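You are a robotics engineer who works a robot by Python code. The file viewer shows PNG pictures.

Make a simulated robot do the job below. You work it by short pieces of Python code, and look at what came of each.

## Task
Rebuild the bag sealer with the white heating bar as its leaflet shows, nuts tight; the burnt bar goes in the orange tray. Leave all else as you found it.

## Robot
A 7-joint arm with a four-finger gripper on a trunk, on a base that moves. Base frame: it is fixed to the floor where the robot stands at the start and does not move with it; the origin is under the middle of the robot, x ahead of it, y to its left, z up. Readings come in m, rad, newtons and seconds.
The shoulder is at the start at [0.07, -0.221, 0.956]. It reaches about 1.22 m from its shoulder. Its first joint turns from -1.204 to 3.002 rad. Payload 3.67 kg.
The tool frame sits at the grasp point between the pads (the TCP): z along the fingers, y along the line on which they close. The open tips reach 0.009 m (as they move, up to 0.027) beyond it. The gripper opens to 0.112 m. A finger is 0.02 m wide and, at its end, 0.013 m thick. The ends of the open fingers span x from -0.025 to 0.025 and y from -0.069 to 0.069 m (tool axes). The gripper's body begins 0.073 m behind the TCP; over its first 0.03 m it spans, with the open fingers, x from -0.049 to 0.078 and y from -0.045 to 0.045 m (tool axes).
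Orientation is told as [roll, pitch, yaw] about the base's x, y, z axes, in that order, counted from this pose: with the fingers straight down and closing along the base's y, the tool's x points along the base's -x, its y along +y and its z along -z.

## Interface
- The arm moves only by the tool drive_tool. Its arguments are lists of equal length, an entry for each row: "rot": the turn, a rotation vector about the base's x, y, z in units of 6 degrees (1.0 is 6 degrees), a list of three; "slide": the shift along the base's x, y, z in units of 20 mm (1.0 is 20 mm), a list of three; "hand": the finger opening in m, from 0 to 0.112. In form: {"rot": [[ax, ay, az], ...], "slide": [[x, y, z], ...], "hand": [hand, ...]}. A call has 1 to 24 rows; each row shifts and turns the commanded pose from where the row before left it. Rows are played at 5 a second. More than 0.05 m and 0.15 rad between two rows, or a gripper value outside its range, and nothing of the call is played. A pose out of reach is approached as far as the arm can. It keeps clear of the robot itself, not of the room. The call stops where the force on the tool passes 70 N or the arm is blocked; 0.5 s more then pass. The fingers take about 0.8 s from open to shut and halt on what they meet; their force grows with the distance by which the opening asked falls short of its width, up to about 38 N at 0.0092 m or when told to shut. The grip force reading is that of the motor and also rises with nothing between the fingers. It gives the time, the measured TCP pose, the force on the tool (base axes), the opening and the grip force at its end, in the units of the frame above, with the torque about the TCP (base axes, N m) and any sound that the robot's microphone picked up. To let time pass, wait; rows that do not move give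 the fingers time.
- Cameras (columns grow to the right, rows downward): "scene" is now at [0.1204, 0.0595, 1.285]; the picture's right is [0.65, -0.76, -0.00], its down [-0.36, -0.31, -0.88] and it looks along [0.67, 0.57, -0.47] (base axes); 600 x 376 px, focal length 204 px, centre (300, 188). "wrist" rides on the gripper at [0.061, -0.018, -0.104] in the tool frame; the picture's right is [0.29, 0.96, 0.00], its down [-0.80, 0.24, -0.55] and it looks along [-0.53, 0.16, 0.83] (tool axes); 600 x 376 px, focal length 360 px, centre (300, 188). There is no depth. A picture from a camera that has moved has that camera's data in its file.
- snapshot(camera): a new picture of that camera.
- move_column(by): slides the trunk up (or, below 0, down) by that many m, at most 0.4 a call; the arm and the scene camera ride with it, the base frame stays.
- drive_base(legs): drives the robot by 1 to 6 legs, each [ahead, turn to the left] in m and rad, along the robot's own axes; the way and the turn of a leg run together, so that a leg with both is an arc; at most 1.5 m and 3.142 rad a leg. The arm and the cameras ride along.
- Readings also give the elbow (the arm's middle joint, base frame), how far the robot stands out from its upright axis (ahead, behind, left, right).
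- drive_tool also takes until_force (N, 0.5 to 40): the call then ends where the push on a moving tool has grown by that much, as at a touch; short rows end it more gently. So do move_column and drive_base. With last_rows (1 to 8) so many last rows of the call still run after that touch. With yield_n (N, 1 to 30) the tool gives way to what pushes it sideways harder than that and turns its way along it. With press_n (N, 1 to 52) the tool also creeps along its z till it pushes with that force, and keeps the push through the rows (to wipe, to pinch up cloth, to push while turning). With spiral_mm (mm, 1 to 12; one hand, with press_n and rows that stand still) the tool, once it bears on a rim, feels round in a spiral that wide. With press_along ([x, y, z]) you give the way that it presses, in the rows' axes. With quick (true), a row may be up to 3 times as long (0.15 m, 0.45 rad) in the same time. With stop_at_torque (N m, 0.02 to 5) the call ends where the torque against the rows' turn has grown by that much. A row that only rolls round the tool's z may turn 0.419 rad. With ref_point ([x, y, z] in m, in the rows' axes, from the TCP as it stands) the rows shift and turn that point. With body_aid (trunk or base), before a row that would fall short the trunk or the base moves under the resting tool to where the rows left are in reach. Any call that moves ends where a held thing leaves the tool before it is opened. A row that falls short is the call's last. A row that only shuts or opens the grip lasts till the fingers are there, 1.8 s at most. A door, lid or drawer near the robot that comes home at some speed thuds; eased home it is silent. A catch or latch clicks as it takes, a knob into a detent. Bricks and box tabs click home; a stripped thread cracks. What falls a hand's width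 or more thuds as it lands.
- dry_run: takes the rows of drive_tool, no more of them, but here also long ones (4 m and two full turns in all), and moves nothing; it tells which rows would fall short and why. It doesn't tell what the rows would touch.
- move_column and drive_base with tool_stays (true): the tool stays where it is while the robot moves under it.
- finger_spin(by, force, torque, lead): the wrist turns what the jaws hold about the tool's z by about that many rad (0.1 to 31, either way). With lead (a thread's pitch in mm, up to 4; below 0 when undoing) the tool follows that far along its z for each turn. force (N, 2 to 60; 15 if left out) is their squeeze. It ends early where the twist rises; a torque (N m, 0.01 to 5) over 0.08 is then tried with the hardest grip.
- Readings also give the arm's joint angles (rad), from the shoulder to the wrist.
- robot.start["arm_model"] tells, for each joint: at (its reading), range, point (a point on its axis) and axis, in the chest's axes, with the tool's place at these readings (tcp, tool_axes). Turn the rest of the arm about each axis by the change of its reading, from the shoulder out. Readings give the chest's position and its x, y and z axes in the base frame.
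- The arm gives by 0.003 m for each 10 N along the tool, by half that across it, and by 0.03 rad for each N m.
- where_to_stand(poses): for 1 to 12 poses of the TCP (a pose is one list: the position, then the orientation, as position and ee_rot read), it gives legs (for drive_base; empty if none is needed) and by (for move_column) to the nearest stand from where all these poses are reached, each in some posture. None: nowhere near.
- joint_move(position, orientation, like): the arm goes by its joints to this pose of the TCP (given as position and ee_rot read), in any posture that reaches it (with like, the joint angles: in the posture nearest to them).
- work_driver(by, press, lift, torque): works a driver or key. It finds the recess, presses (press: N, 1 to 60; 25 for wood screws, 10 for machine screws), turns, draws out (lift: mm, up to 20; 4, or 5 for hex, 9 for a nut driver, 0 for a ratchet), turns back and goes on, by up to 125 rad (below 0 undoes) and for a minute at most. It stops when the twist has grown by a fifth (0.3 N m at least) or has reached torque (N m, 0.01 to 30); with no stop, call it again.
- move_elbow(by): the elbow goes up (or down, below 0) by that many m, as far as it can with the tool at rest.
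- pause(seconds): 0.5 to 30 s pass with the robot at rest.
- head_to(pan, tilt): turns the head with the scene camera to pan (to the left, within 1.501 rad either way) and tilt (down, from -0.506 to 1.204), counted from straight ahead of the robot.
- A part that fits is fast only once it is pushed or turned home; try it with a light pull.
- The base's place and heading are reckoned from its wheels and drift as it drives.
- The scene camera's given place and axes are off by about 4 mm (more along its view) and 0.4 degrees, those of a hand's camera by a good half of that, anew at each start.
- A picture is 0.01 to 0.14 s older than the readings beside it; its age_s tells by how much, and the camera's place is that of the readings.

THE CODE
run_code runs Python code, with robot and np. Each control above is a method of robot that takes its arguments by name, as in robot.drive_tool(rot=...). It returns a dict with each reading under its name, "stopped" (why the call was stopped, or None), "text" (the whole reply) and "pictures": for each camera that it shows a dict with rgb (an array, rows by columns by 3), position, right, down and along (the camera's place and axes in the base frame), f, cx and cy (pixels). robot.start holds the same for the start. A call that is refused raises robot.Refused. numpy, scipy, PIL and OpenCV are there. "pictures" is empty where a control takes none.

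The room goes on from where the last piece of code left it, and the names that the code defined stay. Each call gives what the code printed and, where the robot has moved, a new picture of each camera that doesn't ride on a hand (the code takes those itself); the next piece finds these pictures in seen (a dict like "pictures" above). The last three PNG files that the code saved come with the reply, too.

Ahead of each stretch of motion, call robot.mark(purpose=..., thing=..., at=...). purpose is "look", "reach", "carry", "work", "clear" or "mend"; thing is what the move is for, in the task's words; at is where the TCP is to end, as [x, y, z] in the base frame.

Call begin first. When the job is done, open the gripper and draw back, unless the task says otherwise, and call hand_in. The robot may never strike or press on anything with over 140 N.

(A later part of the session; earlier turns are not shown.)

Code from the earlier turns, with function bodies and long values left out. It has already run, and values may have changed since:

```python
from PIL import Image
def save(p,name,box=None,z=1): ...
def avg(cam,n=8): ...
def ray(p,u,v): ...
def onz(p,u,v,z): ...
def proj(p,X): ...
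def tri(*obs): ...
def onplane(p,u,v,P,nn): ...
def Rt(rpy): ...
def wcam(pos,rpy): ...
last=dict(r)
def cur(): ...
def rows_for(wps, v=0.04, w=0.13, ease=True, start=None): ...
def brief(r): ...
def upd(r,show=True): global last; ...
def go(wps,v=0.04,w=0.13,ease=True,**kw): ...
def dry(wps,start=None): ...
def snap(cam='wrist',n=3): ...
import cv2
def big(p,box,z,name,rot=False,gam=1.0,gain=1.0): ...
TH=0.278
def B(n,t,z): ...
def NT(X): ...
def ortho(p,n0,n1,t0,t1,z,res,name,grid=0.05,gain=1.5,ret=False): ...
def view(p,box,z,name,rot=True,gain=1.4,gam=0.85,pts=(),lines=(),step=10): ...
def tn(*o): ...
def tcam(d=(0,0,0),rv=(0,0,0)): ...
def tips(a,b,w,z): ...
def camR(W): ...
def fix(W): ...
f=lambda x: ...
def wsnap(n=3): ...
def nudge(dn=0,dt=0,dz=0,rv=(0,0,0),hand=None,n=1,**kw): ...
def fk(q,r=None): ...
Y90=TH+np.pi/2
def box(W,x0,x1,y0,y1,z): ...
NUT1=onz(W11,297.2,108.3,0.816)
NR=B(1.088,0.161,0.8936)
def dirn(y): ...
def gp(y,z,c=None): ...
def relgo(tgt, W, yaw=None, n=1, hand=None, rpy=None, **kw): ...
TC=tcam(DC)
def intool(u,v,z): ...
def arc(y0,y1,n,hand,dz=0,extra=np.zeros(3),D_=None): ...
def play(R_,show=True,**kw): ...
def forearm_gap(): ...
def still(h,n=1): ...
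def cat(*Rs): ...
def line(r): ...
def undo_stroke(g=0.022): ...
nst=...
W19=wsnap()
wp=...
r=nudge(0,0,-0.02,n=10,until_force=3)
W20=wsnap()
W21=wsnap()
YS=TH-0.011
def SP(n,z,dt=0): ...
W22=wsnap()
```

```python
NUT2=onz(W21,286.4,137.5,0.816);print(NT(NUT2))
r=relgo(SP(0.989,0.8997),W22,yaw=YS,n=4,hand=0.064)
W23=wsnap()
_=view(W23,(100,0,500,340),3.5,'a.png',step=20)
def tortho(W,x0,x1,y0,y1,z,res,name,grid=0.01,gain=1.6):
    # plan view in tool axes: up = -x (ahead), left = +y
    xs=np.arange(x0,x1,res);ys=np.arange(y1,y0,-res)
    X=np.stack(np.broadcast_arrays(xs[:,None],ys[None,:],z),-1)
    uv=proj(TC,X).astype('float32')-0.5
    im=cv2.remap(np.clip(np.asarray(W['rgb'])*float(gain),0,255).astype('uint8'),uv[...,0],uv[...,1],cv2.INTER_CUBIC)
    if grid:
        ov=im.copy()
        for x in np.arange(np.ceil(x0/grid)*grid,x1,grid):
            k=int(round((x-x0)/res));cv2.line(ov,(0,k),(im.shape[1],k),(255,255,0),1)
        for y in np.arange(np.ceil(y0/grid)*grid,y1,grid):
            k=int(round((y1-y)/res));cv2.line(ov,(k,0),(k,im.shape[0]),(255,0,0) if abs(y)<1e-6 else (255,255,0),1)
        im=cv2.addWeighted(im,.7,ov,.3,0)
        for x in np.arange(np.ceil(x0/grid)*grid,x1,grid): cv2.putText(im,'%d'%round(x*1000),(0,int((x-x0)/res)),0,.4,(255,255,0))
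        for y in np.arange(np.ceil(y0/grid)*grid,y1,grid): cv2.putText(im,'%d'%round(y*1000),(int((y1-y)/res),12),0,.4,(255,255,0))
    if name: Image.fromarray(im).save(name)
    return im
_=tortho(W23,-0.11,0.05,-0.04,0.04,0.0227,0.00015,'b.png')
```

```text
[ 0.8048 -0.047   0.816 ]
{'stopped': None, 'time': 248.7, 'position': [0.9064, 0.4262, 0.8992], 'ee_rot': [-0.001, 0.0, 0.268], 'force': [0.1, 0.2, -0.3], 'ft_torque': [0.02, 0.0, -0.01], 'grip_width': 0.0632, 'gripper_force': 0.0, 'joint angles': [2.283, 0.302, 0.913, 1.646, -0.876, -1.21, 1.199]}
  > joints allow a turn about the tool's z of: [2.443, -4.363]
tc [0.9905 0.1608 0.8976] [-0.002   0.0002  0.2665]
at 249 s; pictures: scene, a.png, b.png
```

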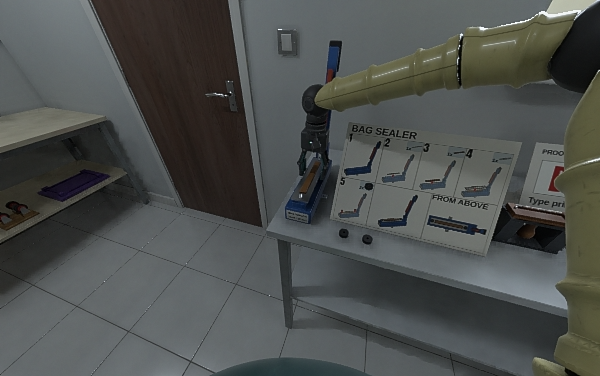

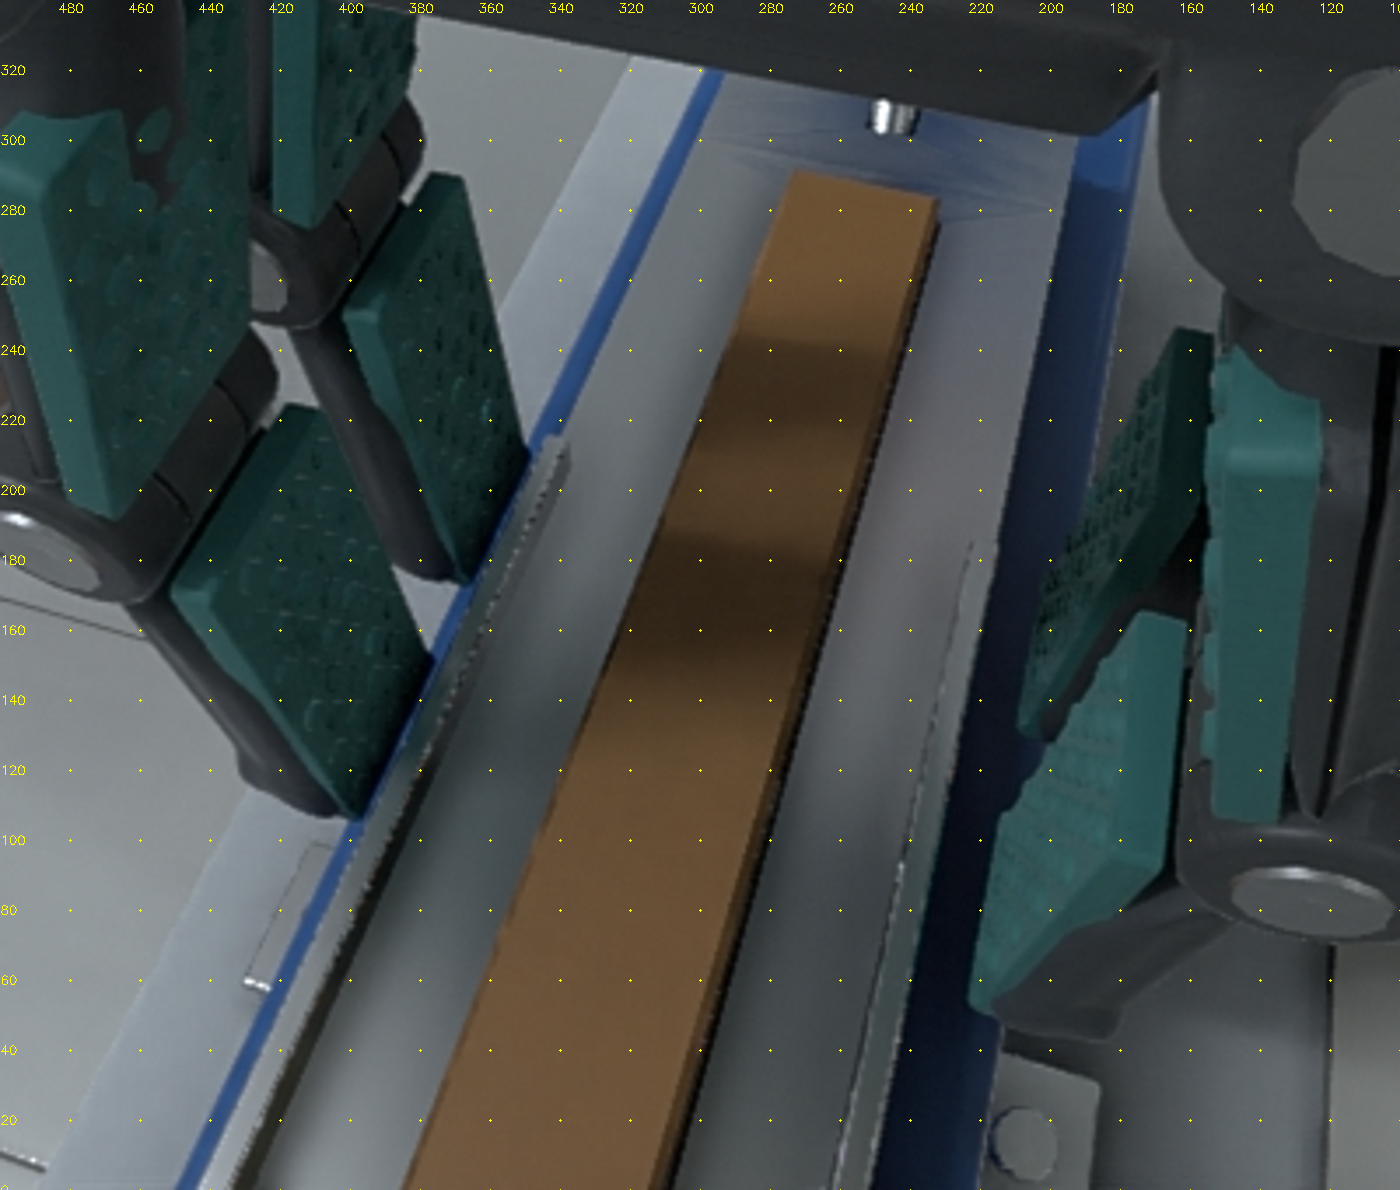

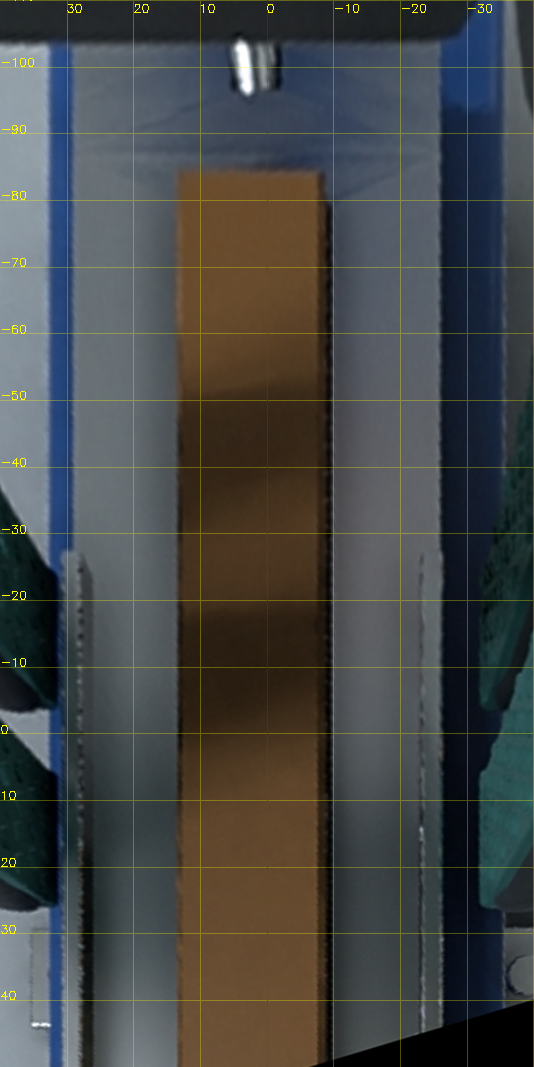

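```python
nudge(0,0.0015,0.0005,hand=0.06)
r=nudge(hand=0.0)
F0=wsnap()
robot.mark(purpose="carry",thing="clamp frame",at=B(0.805,-0.48,0.827).tolist())
r=nudge(0,0,0.022,n=11,until_force=12)
F1=wsnap()
a=tortho(F0,-0.11,0.05,-0.045,0.045,0.0215,0.00015,None);b=tortho(F1,-0.11,0.05,-0.045,0.045,0.0215,0.00015,None)
Image.fromarray(np.hstack([a,b])).save('b.png')
_=view(F1,(100,0,500,340),3.5,'a.png',step=20)
S7=snap('scene');_=view(S7,(270,110,360,240),8,'c.png',False)
```

```text
{'stopped': None, 'time': 249.3, 'position': [0.9075, 0.4273, 0.8998], 'ee_rot': [-0.001, 0.0, 0.268], 'force': [0.5, 0.9, 0.2], 'ft_torque': [-0.01, 0.01, 0.05], 'grip_width': 0.0607, 'gripper_force': 0.0, 'joint angles': [2.283, 0.298, 0.913, 1.641, -0.874, -1.211, 1.197]}
  > joints allow a turn about the tool's z of: [2.443, -4.363]
{'stopped': None, 'time': 250.4, 'position': [0.9074, 0.4271, 0.8994], 'ee_rot': [0.0, -0.001, 0.267], 'force': [1.0, -0.3, 1.0], 'ft_torque': [0.01, 0.04, 0.01], 'grip_width': 0.0541, 'gripper_force': 37.2, 'joint angles': [2.283, 0.3, 0.913, 1.642, -0.874, -1.208, 1.197]}
  > mean force: [-0.12, -0.01, 0.45]
  > joints allow a turn about the tool's z of: [2.443, -4.363]
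tc [0.9906 0.1622 0.8979] [0.0003 0.0004 0.2673]
{'stopped': None, 'time': 253.1, 'position': [0.9074, 0.4284, 0.9207], 'ee_rot': [-0.001, 0.001, 0.266], 'force': [0.4, -0.1, -1.0], 'ft_torque': [0.02, -0.04, 0.01], 'grip_width': 0.0541, 'gripper_force': 37.6, 'joint angles': [2.304, 0.297, 0.918, 1.625, -0.852, -1.236, 1.183]}
  > joints allow a turn about the tool's z of: [2.443, -4.363]
tc [0.9916 0.1624 0.9209] [-0.0014 -0.0004  0.2656]
at 253 s; pictures: scene, b.png, a.png, c.png
```

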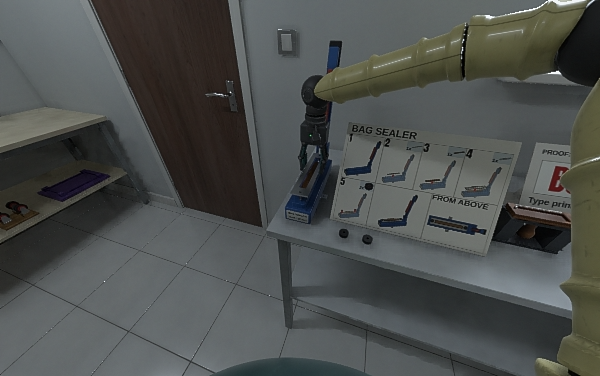

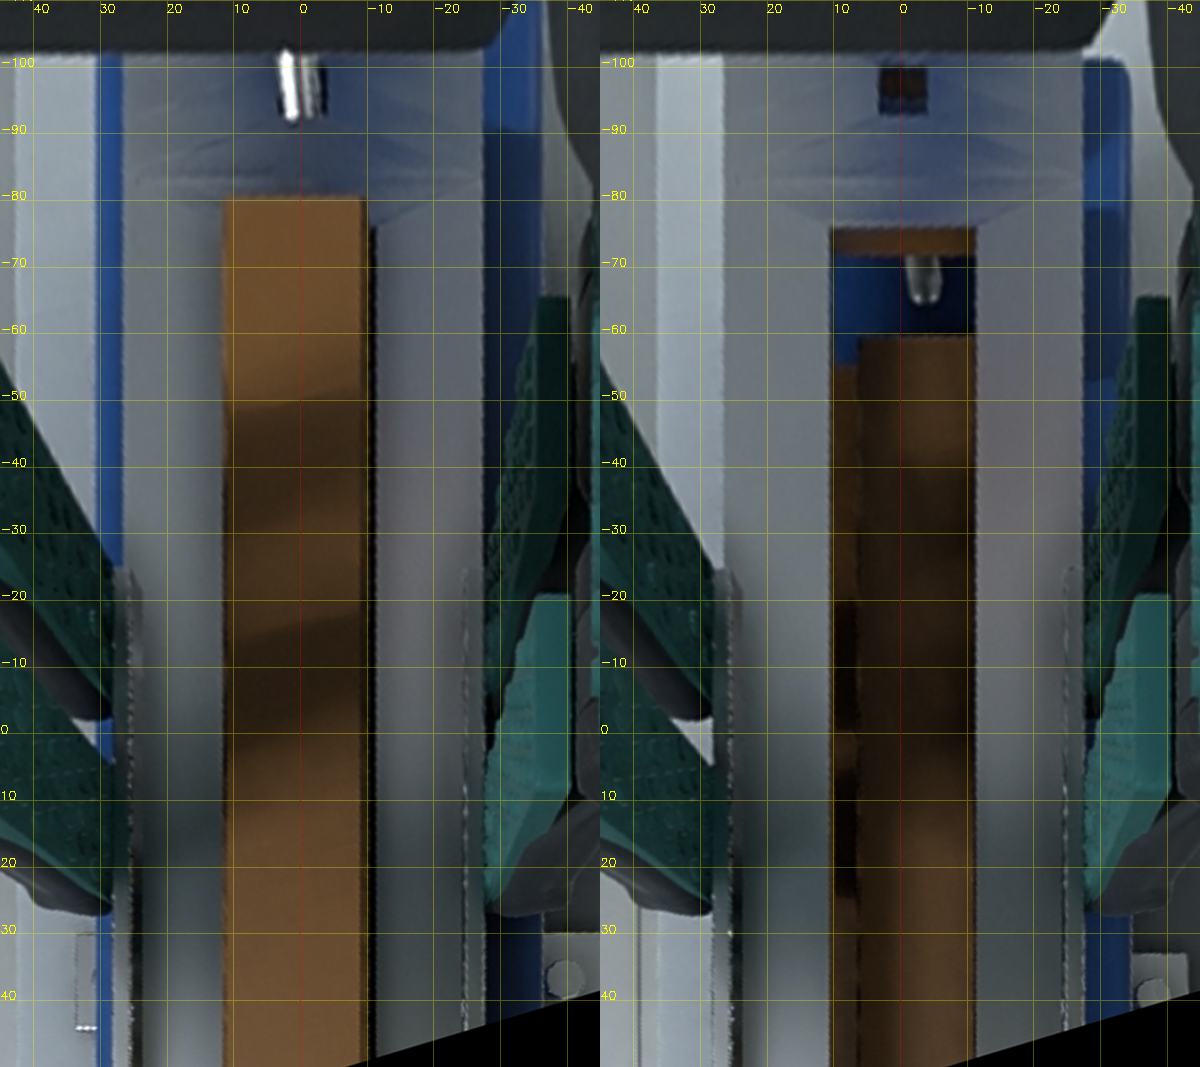

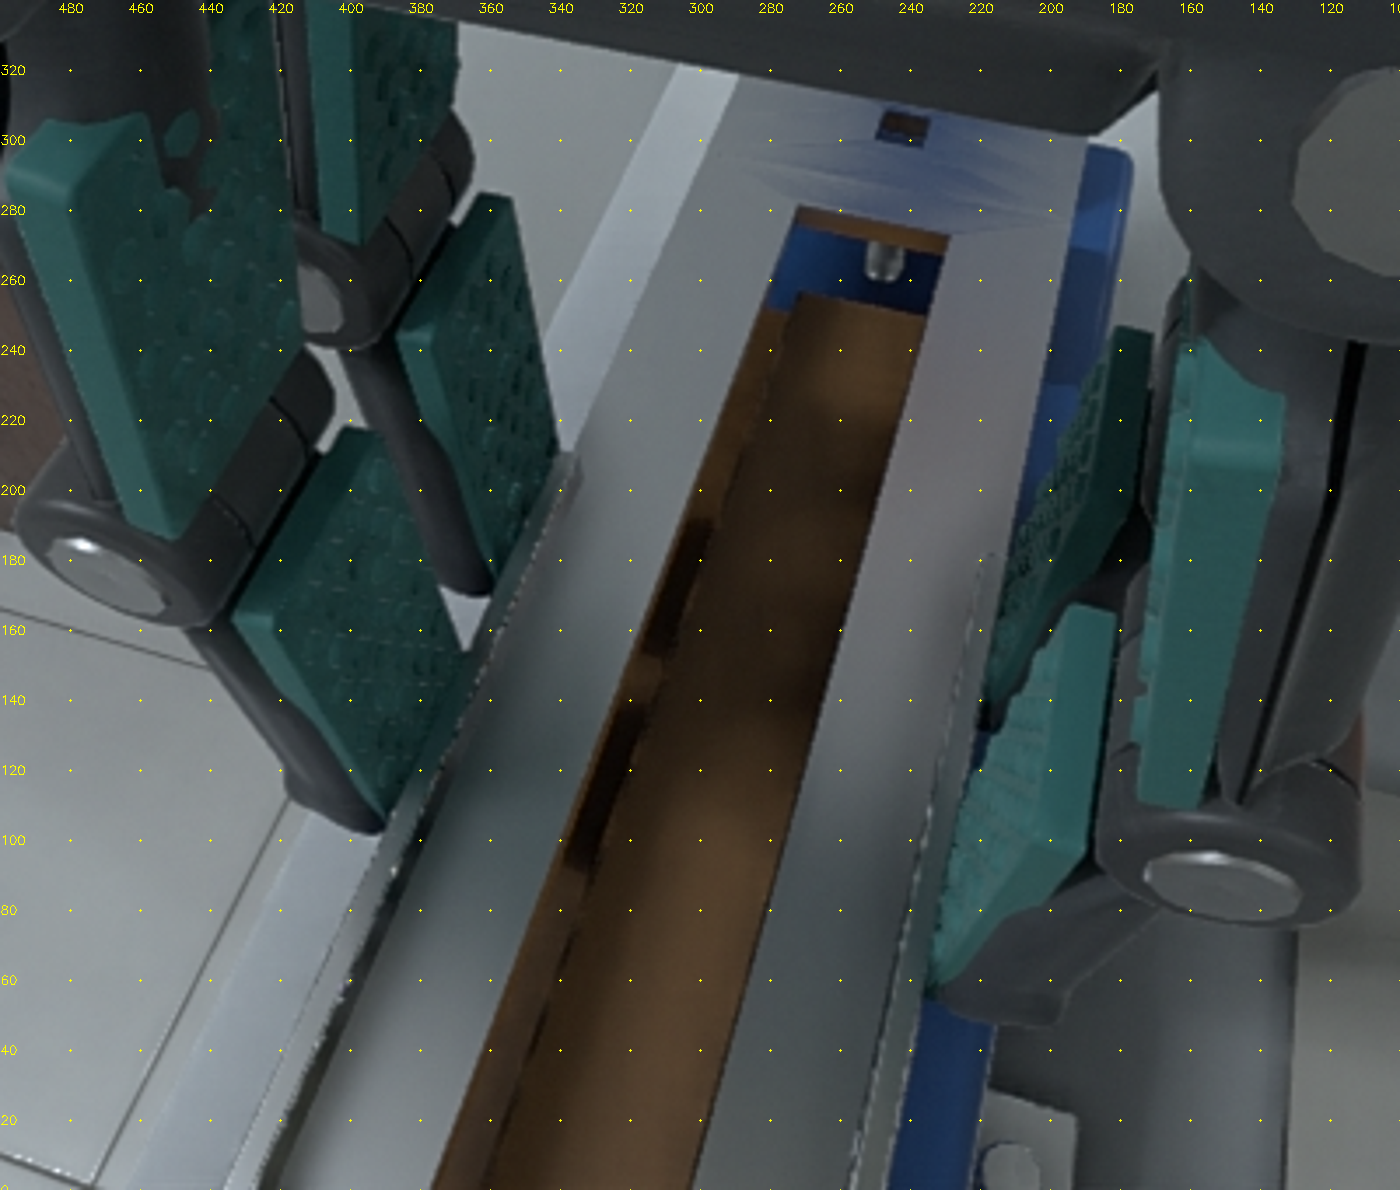

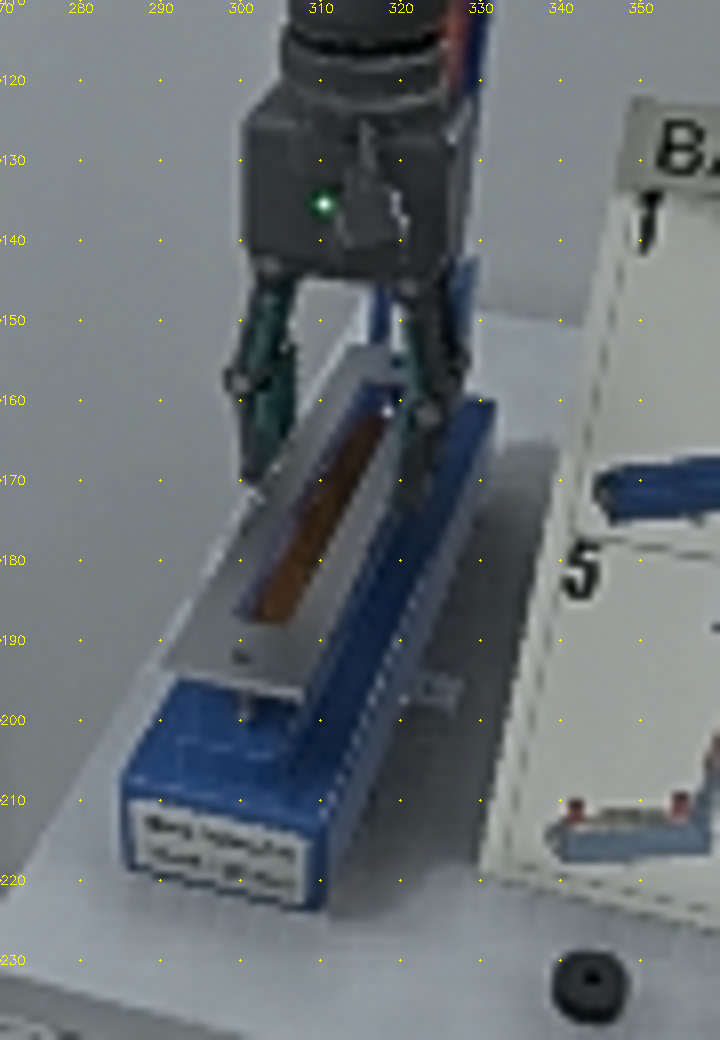

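```python
wp=[(SP(0.97,0.955),None,None),(B(0.86,0.16,0.96),(0,0,YS+0.1),None),(B(0.79,0.07,0.96),(0,0,YS+0.75),None),(B(0.79,-0.15,0.935),(0,0,Y90-0.1),None),(B(0.81,-0.41,0.885),(0,0,Y90),None),(B(0.812,-0.44,0.84),None,None)]
dry(wp)
go(wp,v=0.035,w=0.13)
W=wsnap()
_=view(W,(0,0,600,376),2.2,'a.png',step=20)
```

```text
every row is in reach
{'stopped': None, 'time': 258.5, 'position': [0.868, -0.1083, 0.897], 'ee_rot': [0.005, 0.001, 1.828], 'force': [-0.9, 1.0, -1.8], 'ft_torque': [0.0, -0.02, -0.03], 'grip_width': 0.0541, 'gripper_force': 37.7, 'joint angles': [2.527, 1.545, 0.998, 2.3, -1.288, -1.841, -0.553]}
  > joints allow a turn about the tool's z of: [3.491, -2.443]
{'stopped': None, 'time': 260.1, 'position': [0.9007, -0.1994, 0.8381], 'ee_rot': [0.001, -0.004, 1.853], 'force': [0.6, -0.3, -1.4], 'ft_torque': [0.0, 0.0, -0.01], 'grip_width': 0.0541, 'gripper_force': 37.2, 'joint angles': [2.503, 1.765, 0.986, 2.243, -1.48, -1.93, -0.82]}
  > joints allow a turn about the tool's z of: [3.84, -2.094]
tc [ 0.8106 -0.4394  0.8393] [-0.0001 -0.0034  1.8506]
at 260 s; pictures: scene, a.png
```

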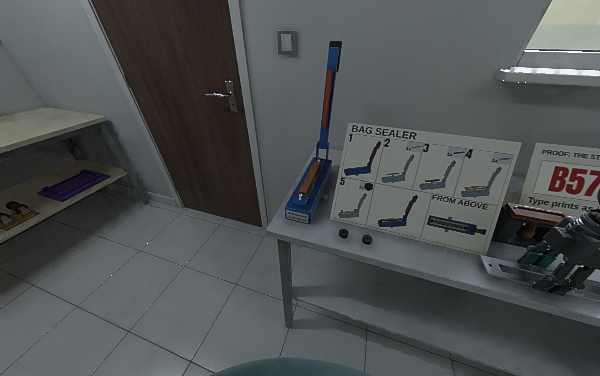

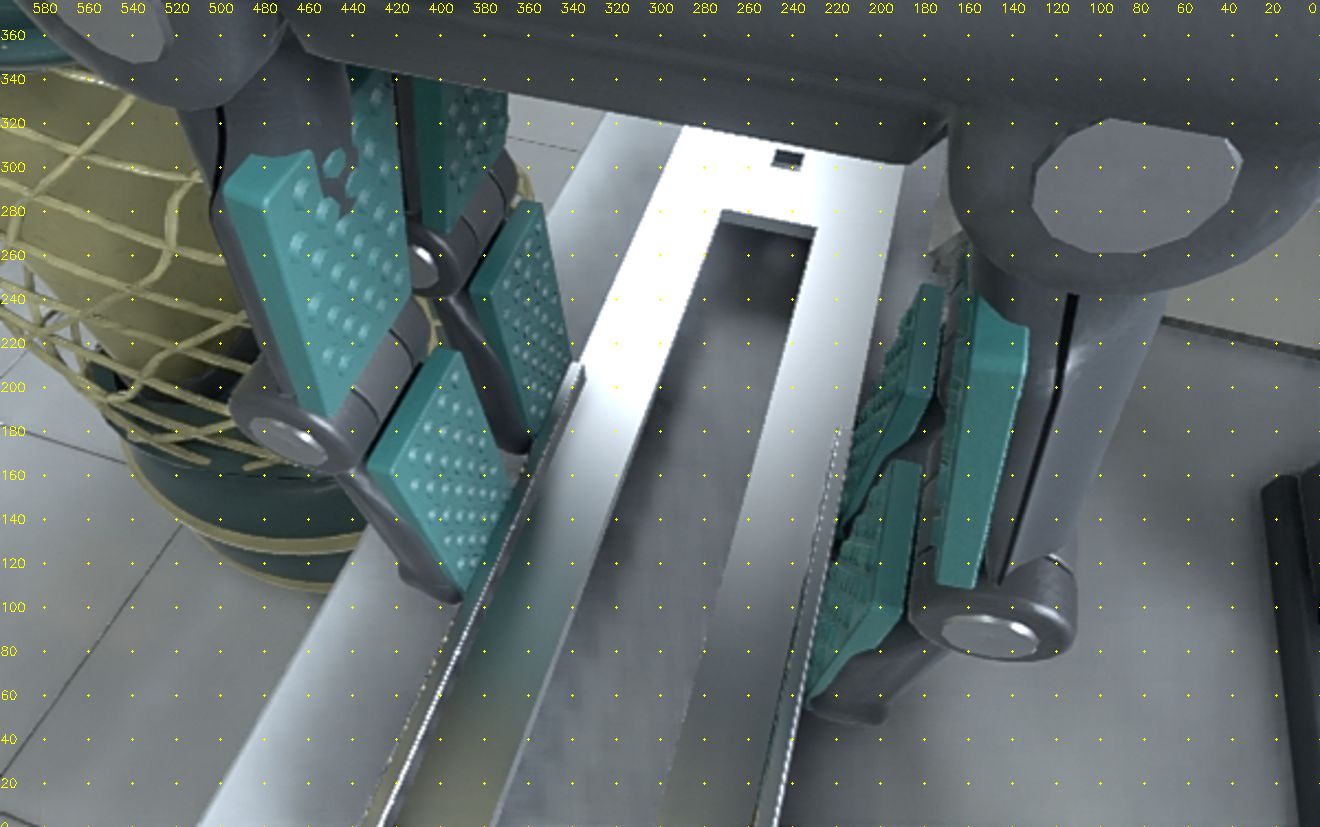

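```python
print(NT(last['elbow']))
r=nudge(0,0,-0.018,n=9,until_force=3)
print(NT(r['position']),NT(last['elbow']))
F2=wsnap()
_=tortho(F2,-0.11,0.05,-0.07,0.07,0.0215,0.00018,'a.png',gain=1)
```

```text
[ 0.4581 -0.7208  0.8867]
{'stopped': "stopped in row 9: the force on the tool changed by as much as was asked; the commanded pose now lies on the row's line, as far along as the tool got", 'time': 262.5, 'position': [0.9019, -0.1999, 0.8274], 'ee_rot': [0.001, -0.003, 1.853], 'force': [0.4, 0.1, -0.6], 'ft_torque': [-0.13, 0.03, 0.0], 'grip_width': 0.0541, 'gripper_force': 37.9, 'joint angles': [2.489, 1.772, 0.974, 2.246, -1.501, -1.913, -0.826]}
  > joints allow a turn about the tool's z of: [3.84, -2.094]
  > stopped in row 9: the force on the tool changed by as much as was asked; the commanded pose now lies on the row's line, as far along as the tool got
[ 0.8124 -0.4397  0.8274] [ 0.4556 -0.7187  0.8856]
tc [ 0.813  -0.4393  0.8276] [-0.     -0.0017  1.851 ]
at 262 s; pictures: scene, a.png
```

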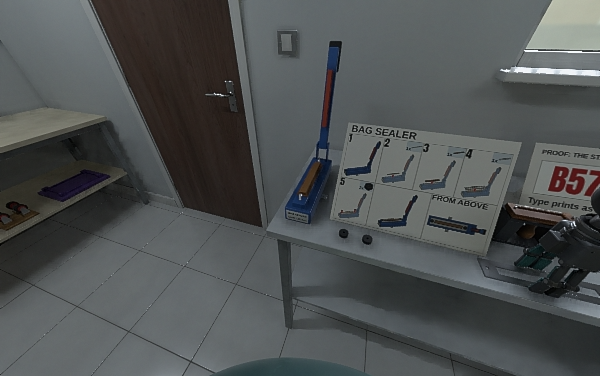

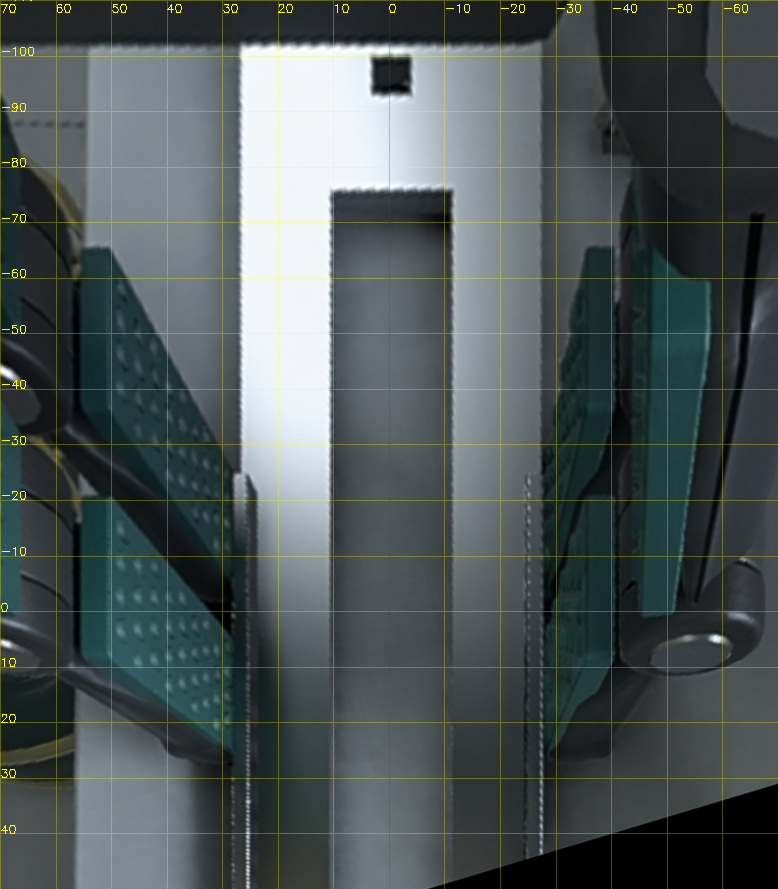

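```python
robot.mark(purpose="clear",thing="clamp frame",at=B(0.812,-0.44,0.87).tolist())
play(cat(still(0.064),dict(rot=[[0,0,0]]*3,slide=[[0,0,0],[0,0,0.8],[0,0,1.3]],hand=[0.064]*3)))
F3=wsnap()
_=tortho(F3,-0.15,0.05,-0.07,0.07,F3['tc'][2]-0.804,0.0002,'c.png',gain=1)
robot.mark(purpose="reach",thing="brown cover",at=SP(0.97,0.90).tolist())
wp=[(B(0.79,-0.15,0.95),(0,0,Y90-0.5),None),(B(0.80,0.10,0.975),(0,0,YS+0.2),None),(SP(0.86,0.97),(0,0,YS),0.05)]
dry(wp);go(wp);print(forearm_gap(),NT(last['elbow']))
W24=wsnap()
_=view(W24,(170,0,430,320),4,'a.png',step=10)
```

```text
{'stopped': None, 'time': 264.0, 'position': [0.9031, -0.1991, 0.8699], 'ee_rot': [0.001, -0.003, 1.853], 'force': [-0.3, -0.2, 0.8], 'ft_torque': [0.02, 0.04, -0.02], 'grip_width': 0.0636, 'gripper_force': 0.1, 'joint angles': [2.52, 1.731, 1.023, 2.224, -1.431, -1.962, -0.806]}
  > joints allow a turn about the tool's z of: [3.665, -2.094]
tc [ 0.8136 -0.4392  0.8692] [ 0.0011 -0.0021  1.8508]
every row is in reach
{'stopped': None, 'time': 268.2, 'position': [0.7815, 0.3944, 0.9668], 'ee_rot': [-0.002, 0.005, 0.267], 'force': [-0.2, -0.6, 0.9], 'ft_torque': [0.0, -0.03, 0.01], 'grip_width': 0.0496, 'gripper_force': 0.1, 'joint angles': [2.426, 0.347, 1.028, 1.871, -0.819, -1.244, 1.384]}
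  > joints allow a turn about the tool's z of: [2.443, -4.712]
0.2091874382237186 [ 0.7429 -0.2826  1.3236]
tc [0.8584 0.1651 0.9675] [-0.0019  0.0043  0.2668]
at 268 s; pictures: scene, c.png, a.png
```

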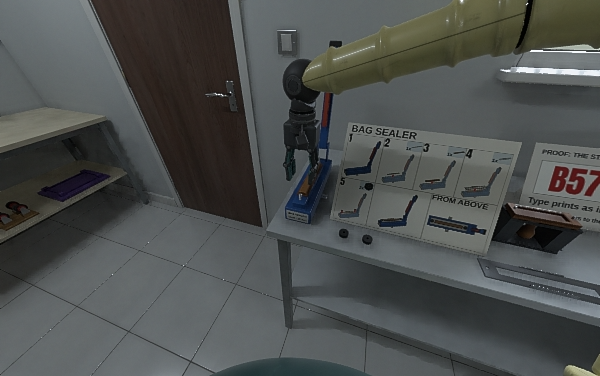

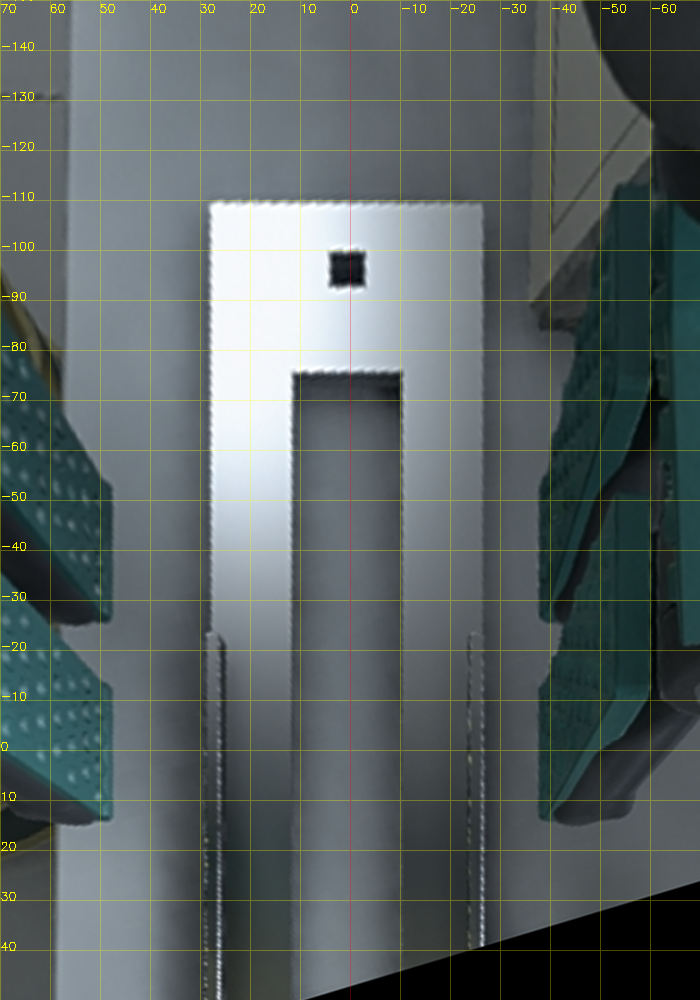

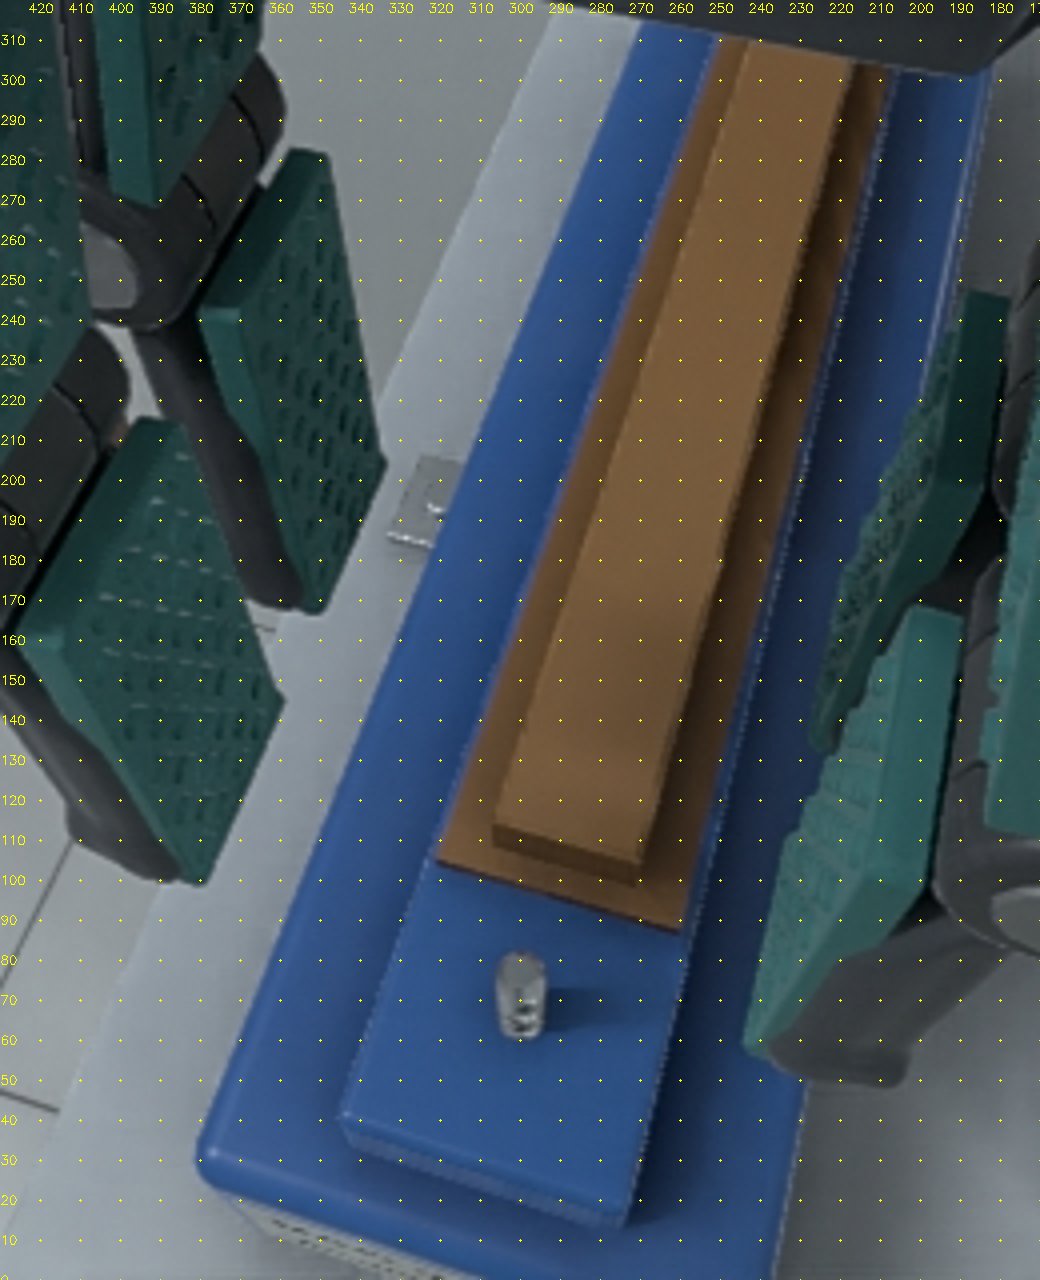

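```python
go([(SP(0.94,0.96),None,0.04),(SP(0.98,0.93),None,0.034)],v=0.03)
W25=wsnap()
_=view(W25,(170,0,430,320),4,'a.png',step=10)
_=tortho(W25,-0.13,0.05,-0.045,0.045,W25['tc'][2]-0.883,0.00018,'b.png')
_=view(W24,(250,0,370,130),8,'c.png',step=10)
```

```text
{'stopped': None, 'time': 270.1, 'position': [0.8975, 0.4232, 0.9314], 'ee_rot': [0.003, -0.001, 0.267], 'force': [-0.6, 0.2, 1.3], 'ft_torque': [-0.02, 0.01, 0.01], 'grip_width': 0.0335, 'gripper_force': 0.0, 'joint angles': [2.295, 0.326, 0.969, 1.649, -0.883, -1.267, 1.218]}
  > joints allow a turn about the tool's z of: [2.443, -4.363]
tc [0.9793 0.1607 0.9316] [ 0.0028 -0.0005  0.2692]
at 270 s; pictures: scene, a.png, b.png, c.png
```

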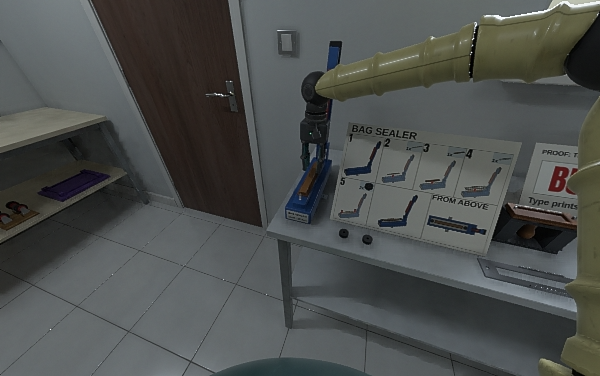

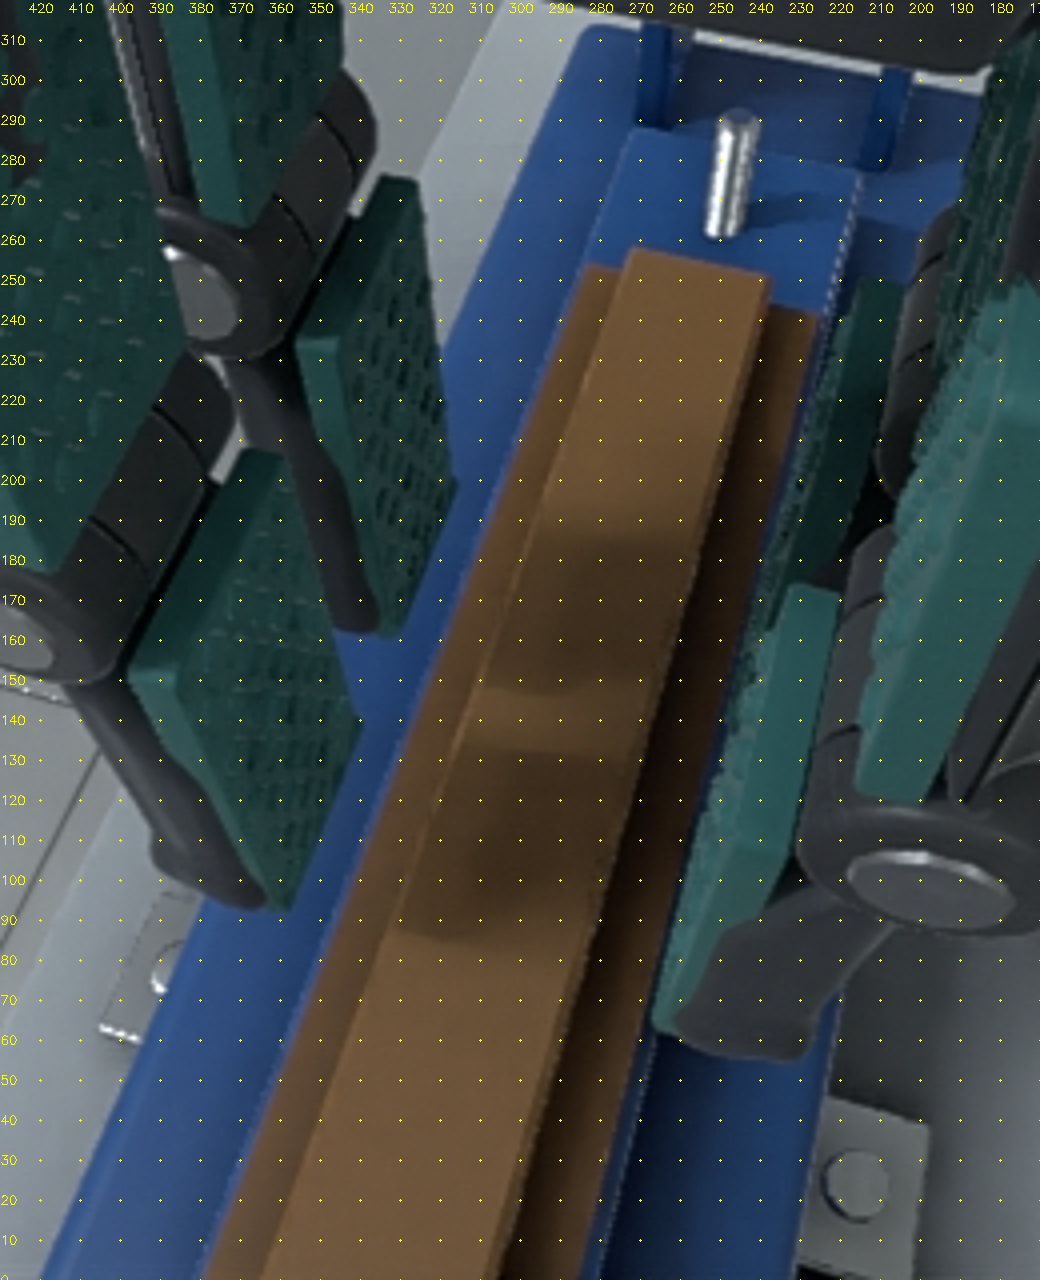

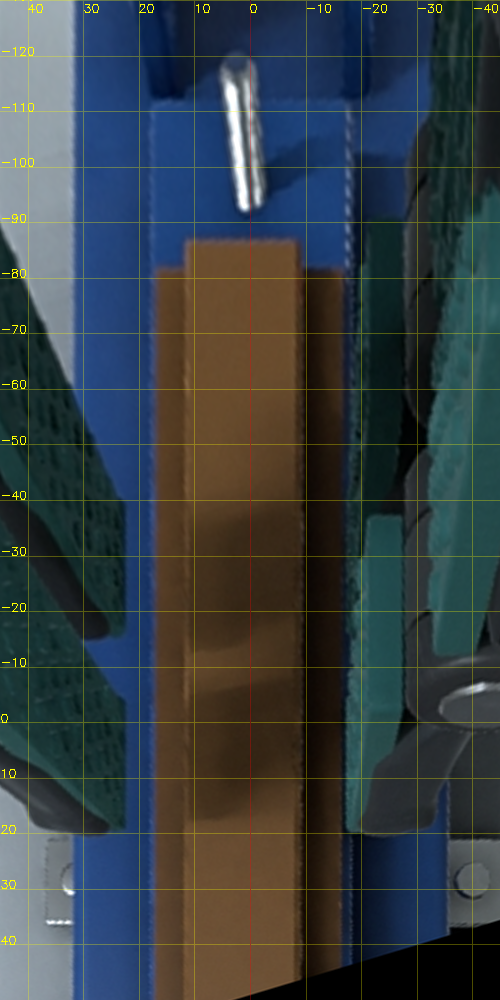

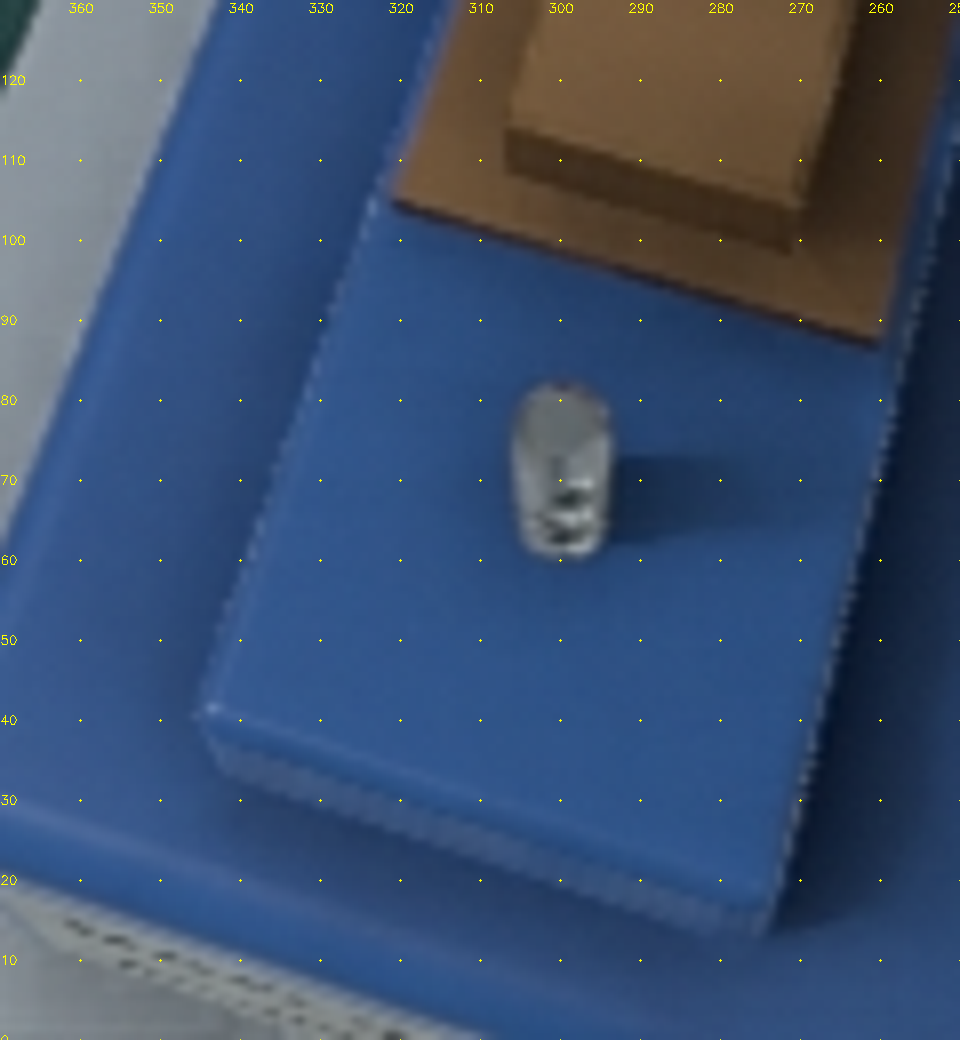

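```python
r=nudge(0,0.0015,-0.0295,rv=(0,0,-0.001),n=4,hand=0.03)
W26=wsnap()
_=tortho(W26,-0.11,0.05,-0.045,0.045,0.019,0.00015,'b.png')
```

```text
{'stopped': None, 'time': 271.4, 'position': [0.8951, 0.4237, 0.9028], 'ee_rot': [0.003, -0.001, 0.269], 'force': [0.5, 0.1, 0.5], 'ft_torque': [0.0, 0.0, -0.04], 'grip_width': 0.0294, 'gripper_force': 0.1, 'joint angles': [2.269, 0.325, 0.955, 1.672, -0.911, -1.227, 1.237]}
  > joints allow a turn about the tool's z of: [2.443, -4.363]
tc [0.9782 0.1604 0.9009] [0.0011 0.0011 0.2687]
at 271 s; pictures: scene, b.png
```

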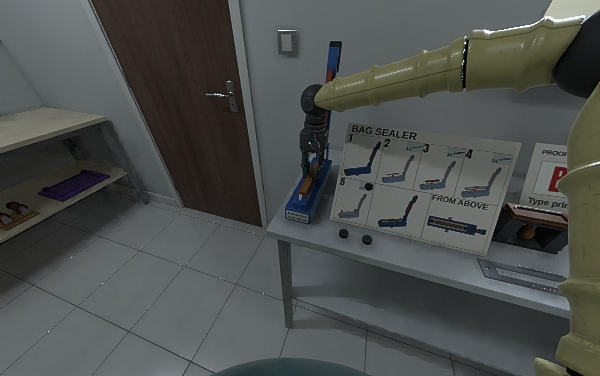

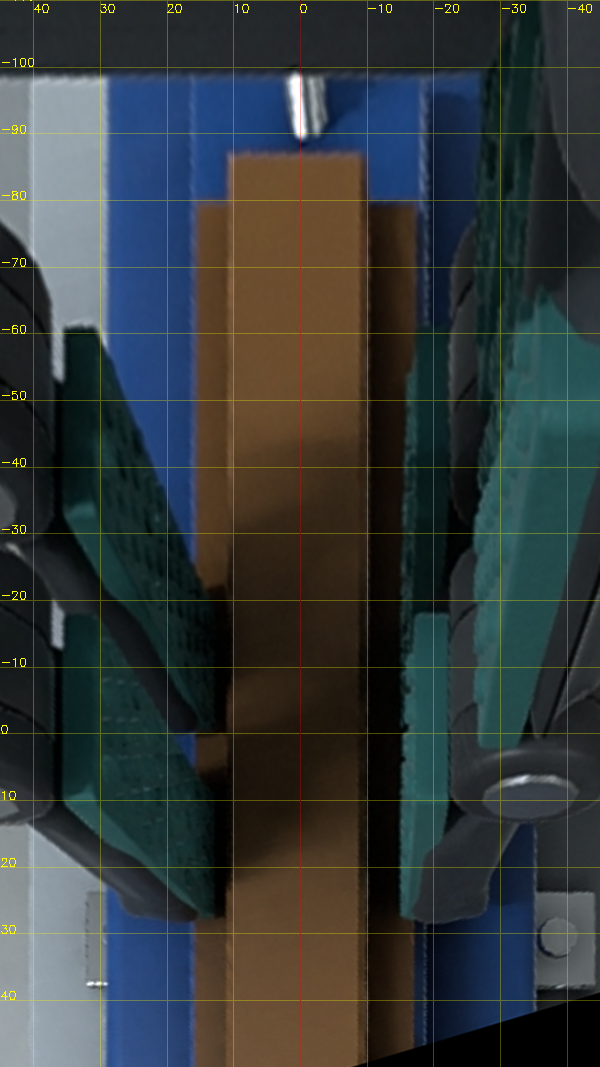

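```python
r=nudge(hand=0.015)
C0=wsnap()
robot.mark(purpose="carry",thing="brown cover",at=B(0.805,-0.19,0.83).tolist())
r=nudge(0,0,0.018,n=9,until_force=10)
C1=wsnap()
a=tortho(C0,-0.11,0.05,-0.045,0.045,0.019,0.00015,None);b=tortho(C1,-0.11,0.05,-0.045,0.045,0.019,0.00015,None)
Image.fromarray(np.hstack([a,b])).save('b.png')
S7=snap('scene');_=view(S7,(270,110,360,240),8,'c.png',False)
```

```text
{'stopped': None, 'time': 271.9, 'position': [0.8952, 0.4241, 0.9026], 'ee_rot': [0.003, -0.001, 0.267], 'force': [-0.8, 0.0, 0.3], 'ft_torque': [0.02, -0.01, 0.0], 'grip_width': 0.0213, 'gripper_force': 22.8, 'joint angles': [2.269, 0.325, 0.955, 1.672, -0.909, -1.227, 1.237]}
  > mean force: [-0.03, -0.07, -0.1]
  > joints allow a turn about the tool's z of: [2.443, -4.363]
tc [0.9784 0.1608 0.9007] [0.0012 0.0013 0.2686]
{'stopped': None, 'time': 274.0, 'position': [0.8956, 0.4247, 0.9212], 'ee_rot': [0.003, -0.001, 0.269], 'force': [0.3, 0.5, -1.0], 'ft_torque': [-0.01, -0.03, -0.02], 'grip_width': 0.0213, 'gripper_force': 23.0, 'joint angles': [2.288, 0.323, 0.96, 1.66, -0.89, -1.248, 1.225]}
  > joints allow a turn about the tool's z of: [2.443, -4.363]
tc [0.9784 0.1618 0.9201] [0.0023 0.0002 0.2682]
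at 274 s; pictures: scene, b.png, c.png
```

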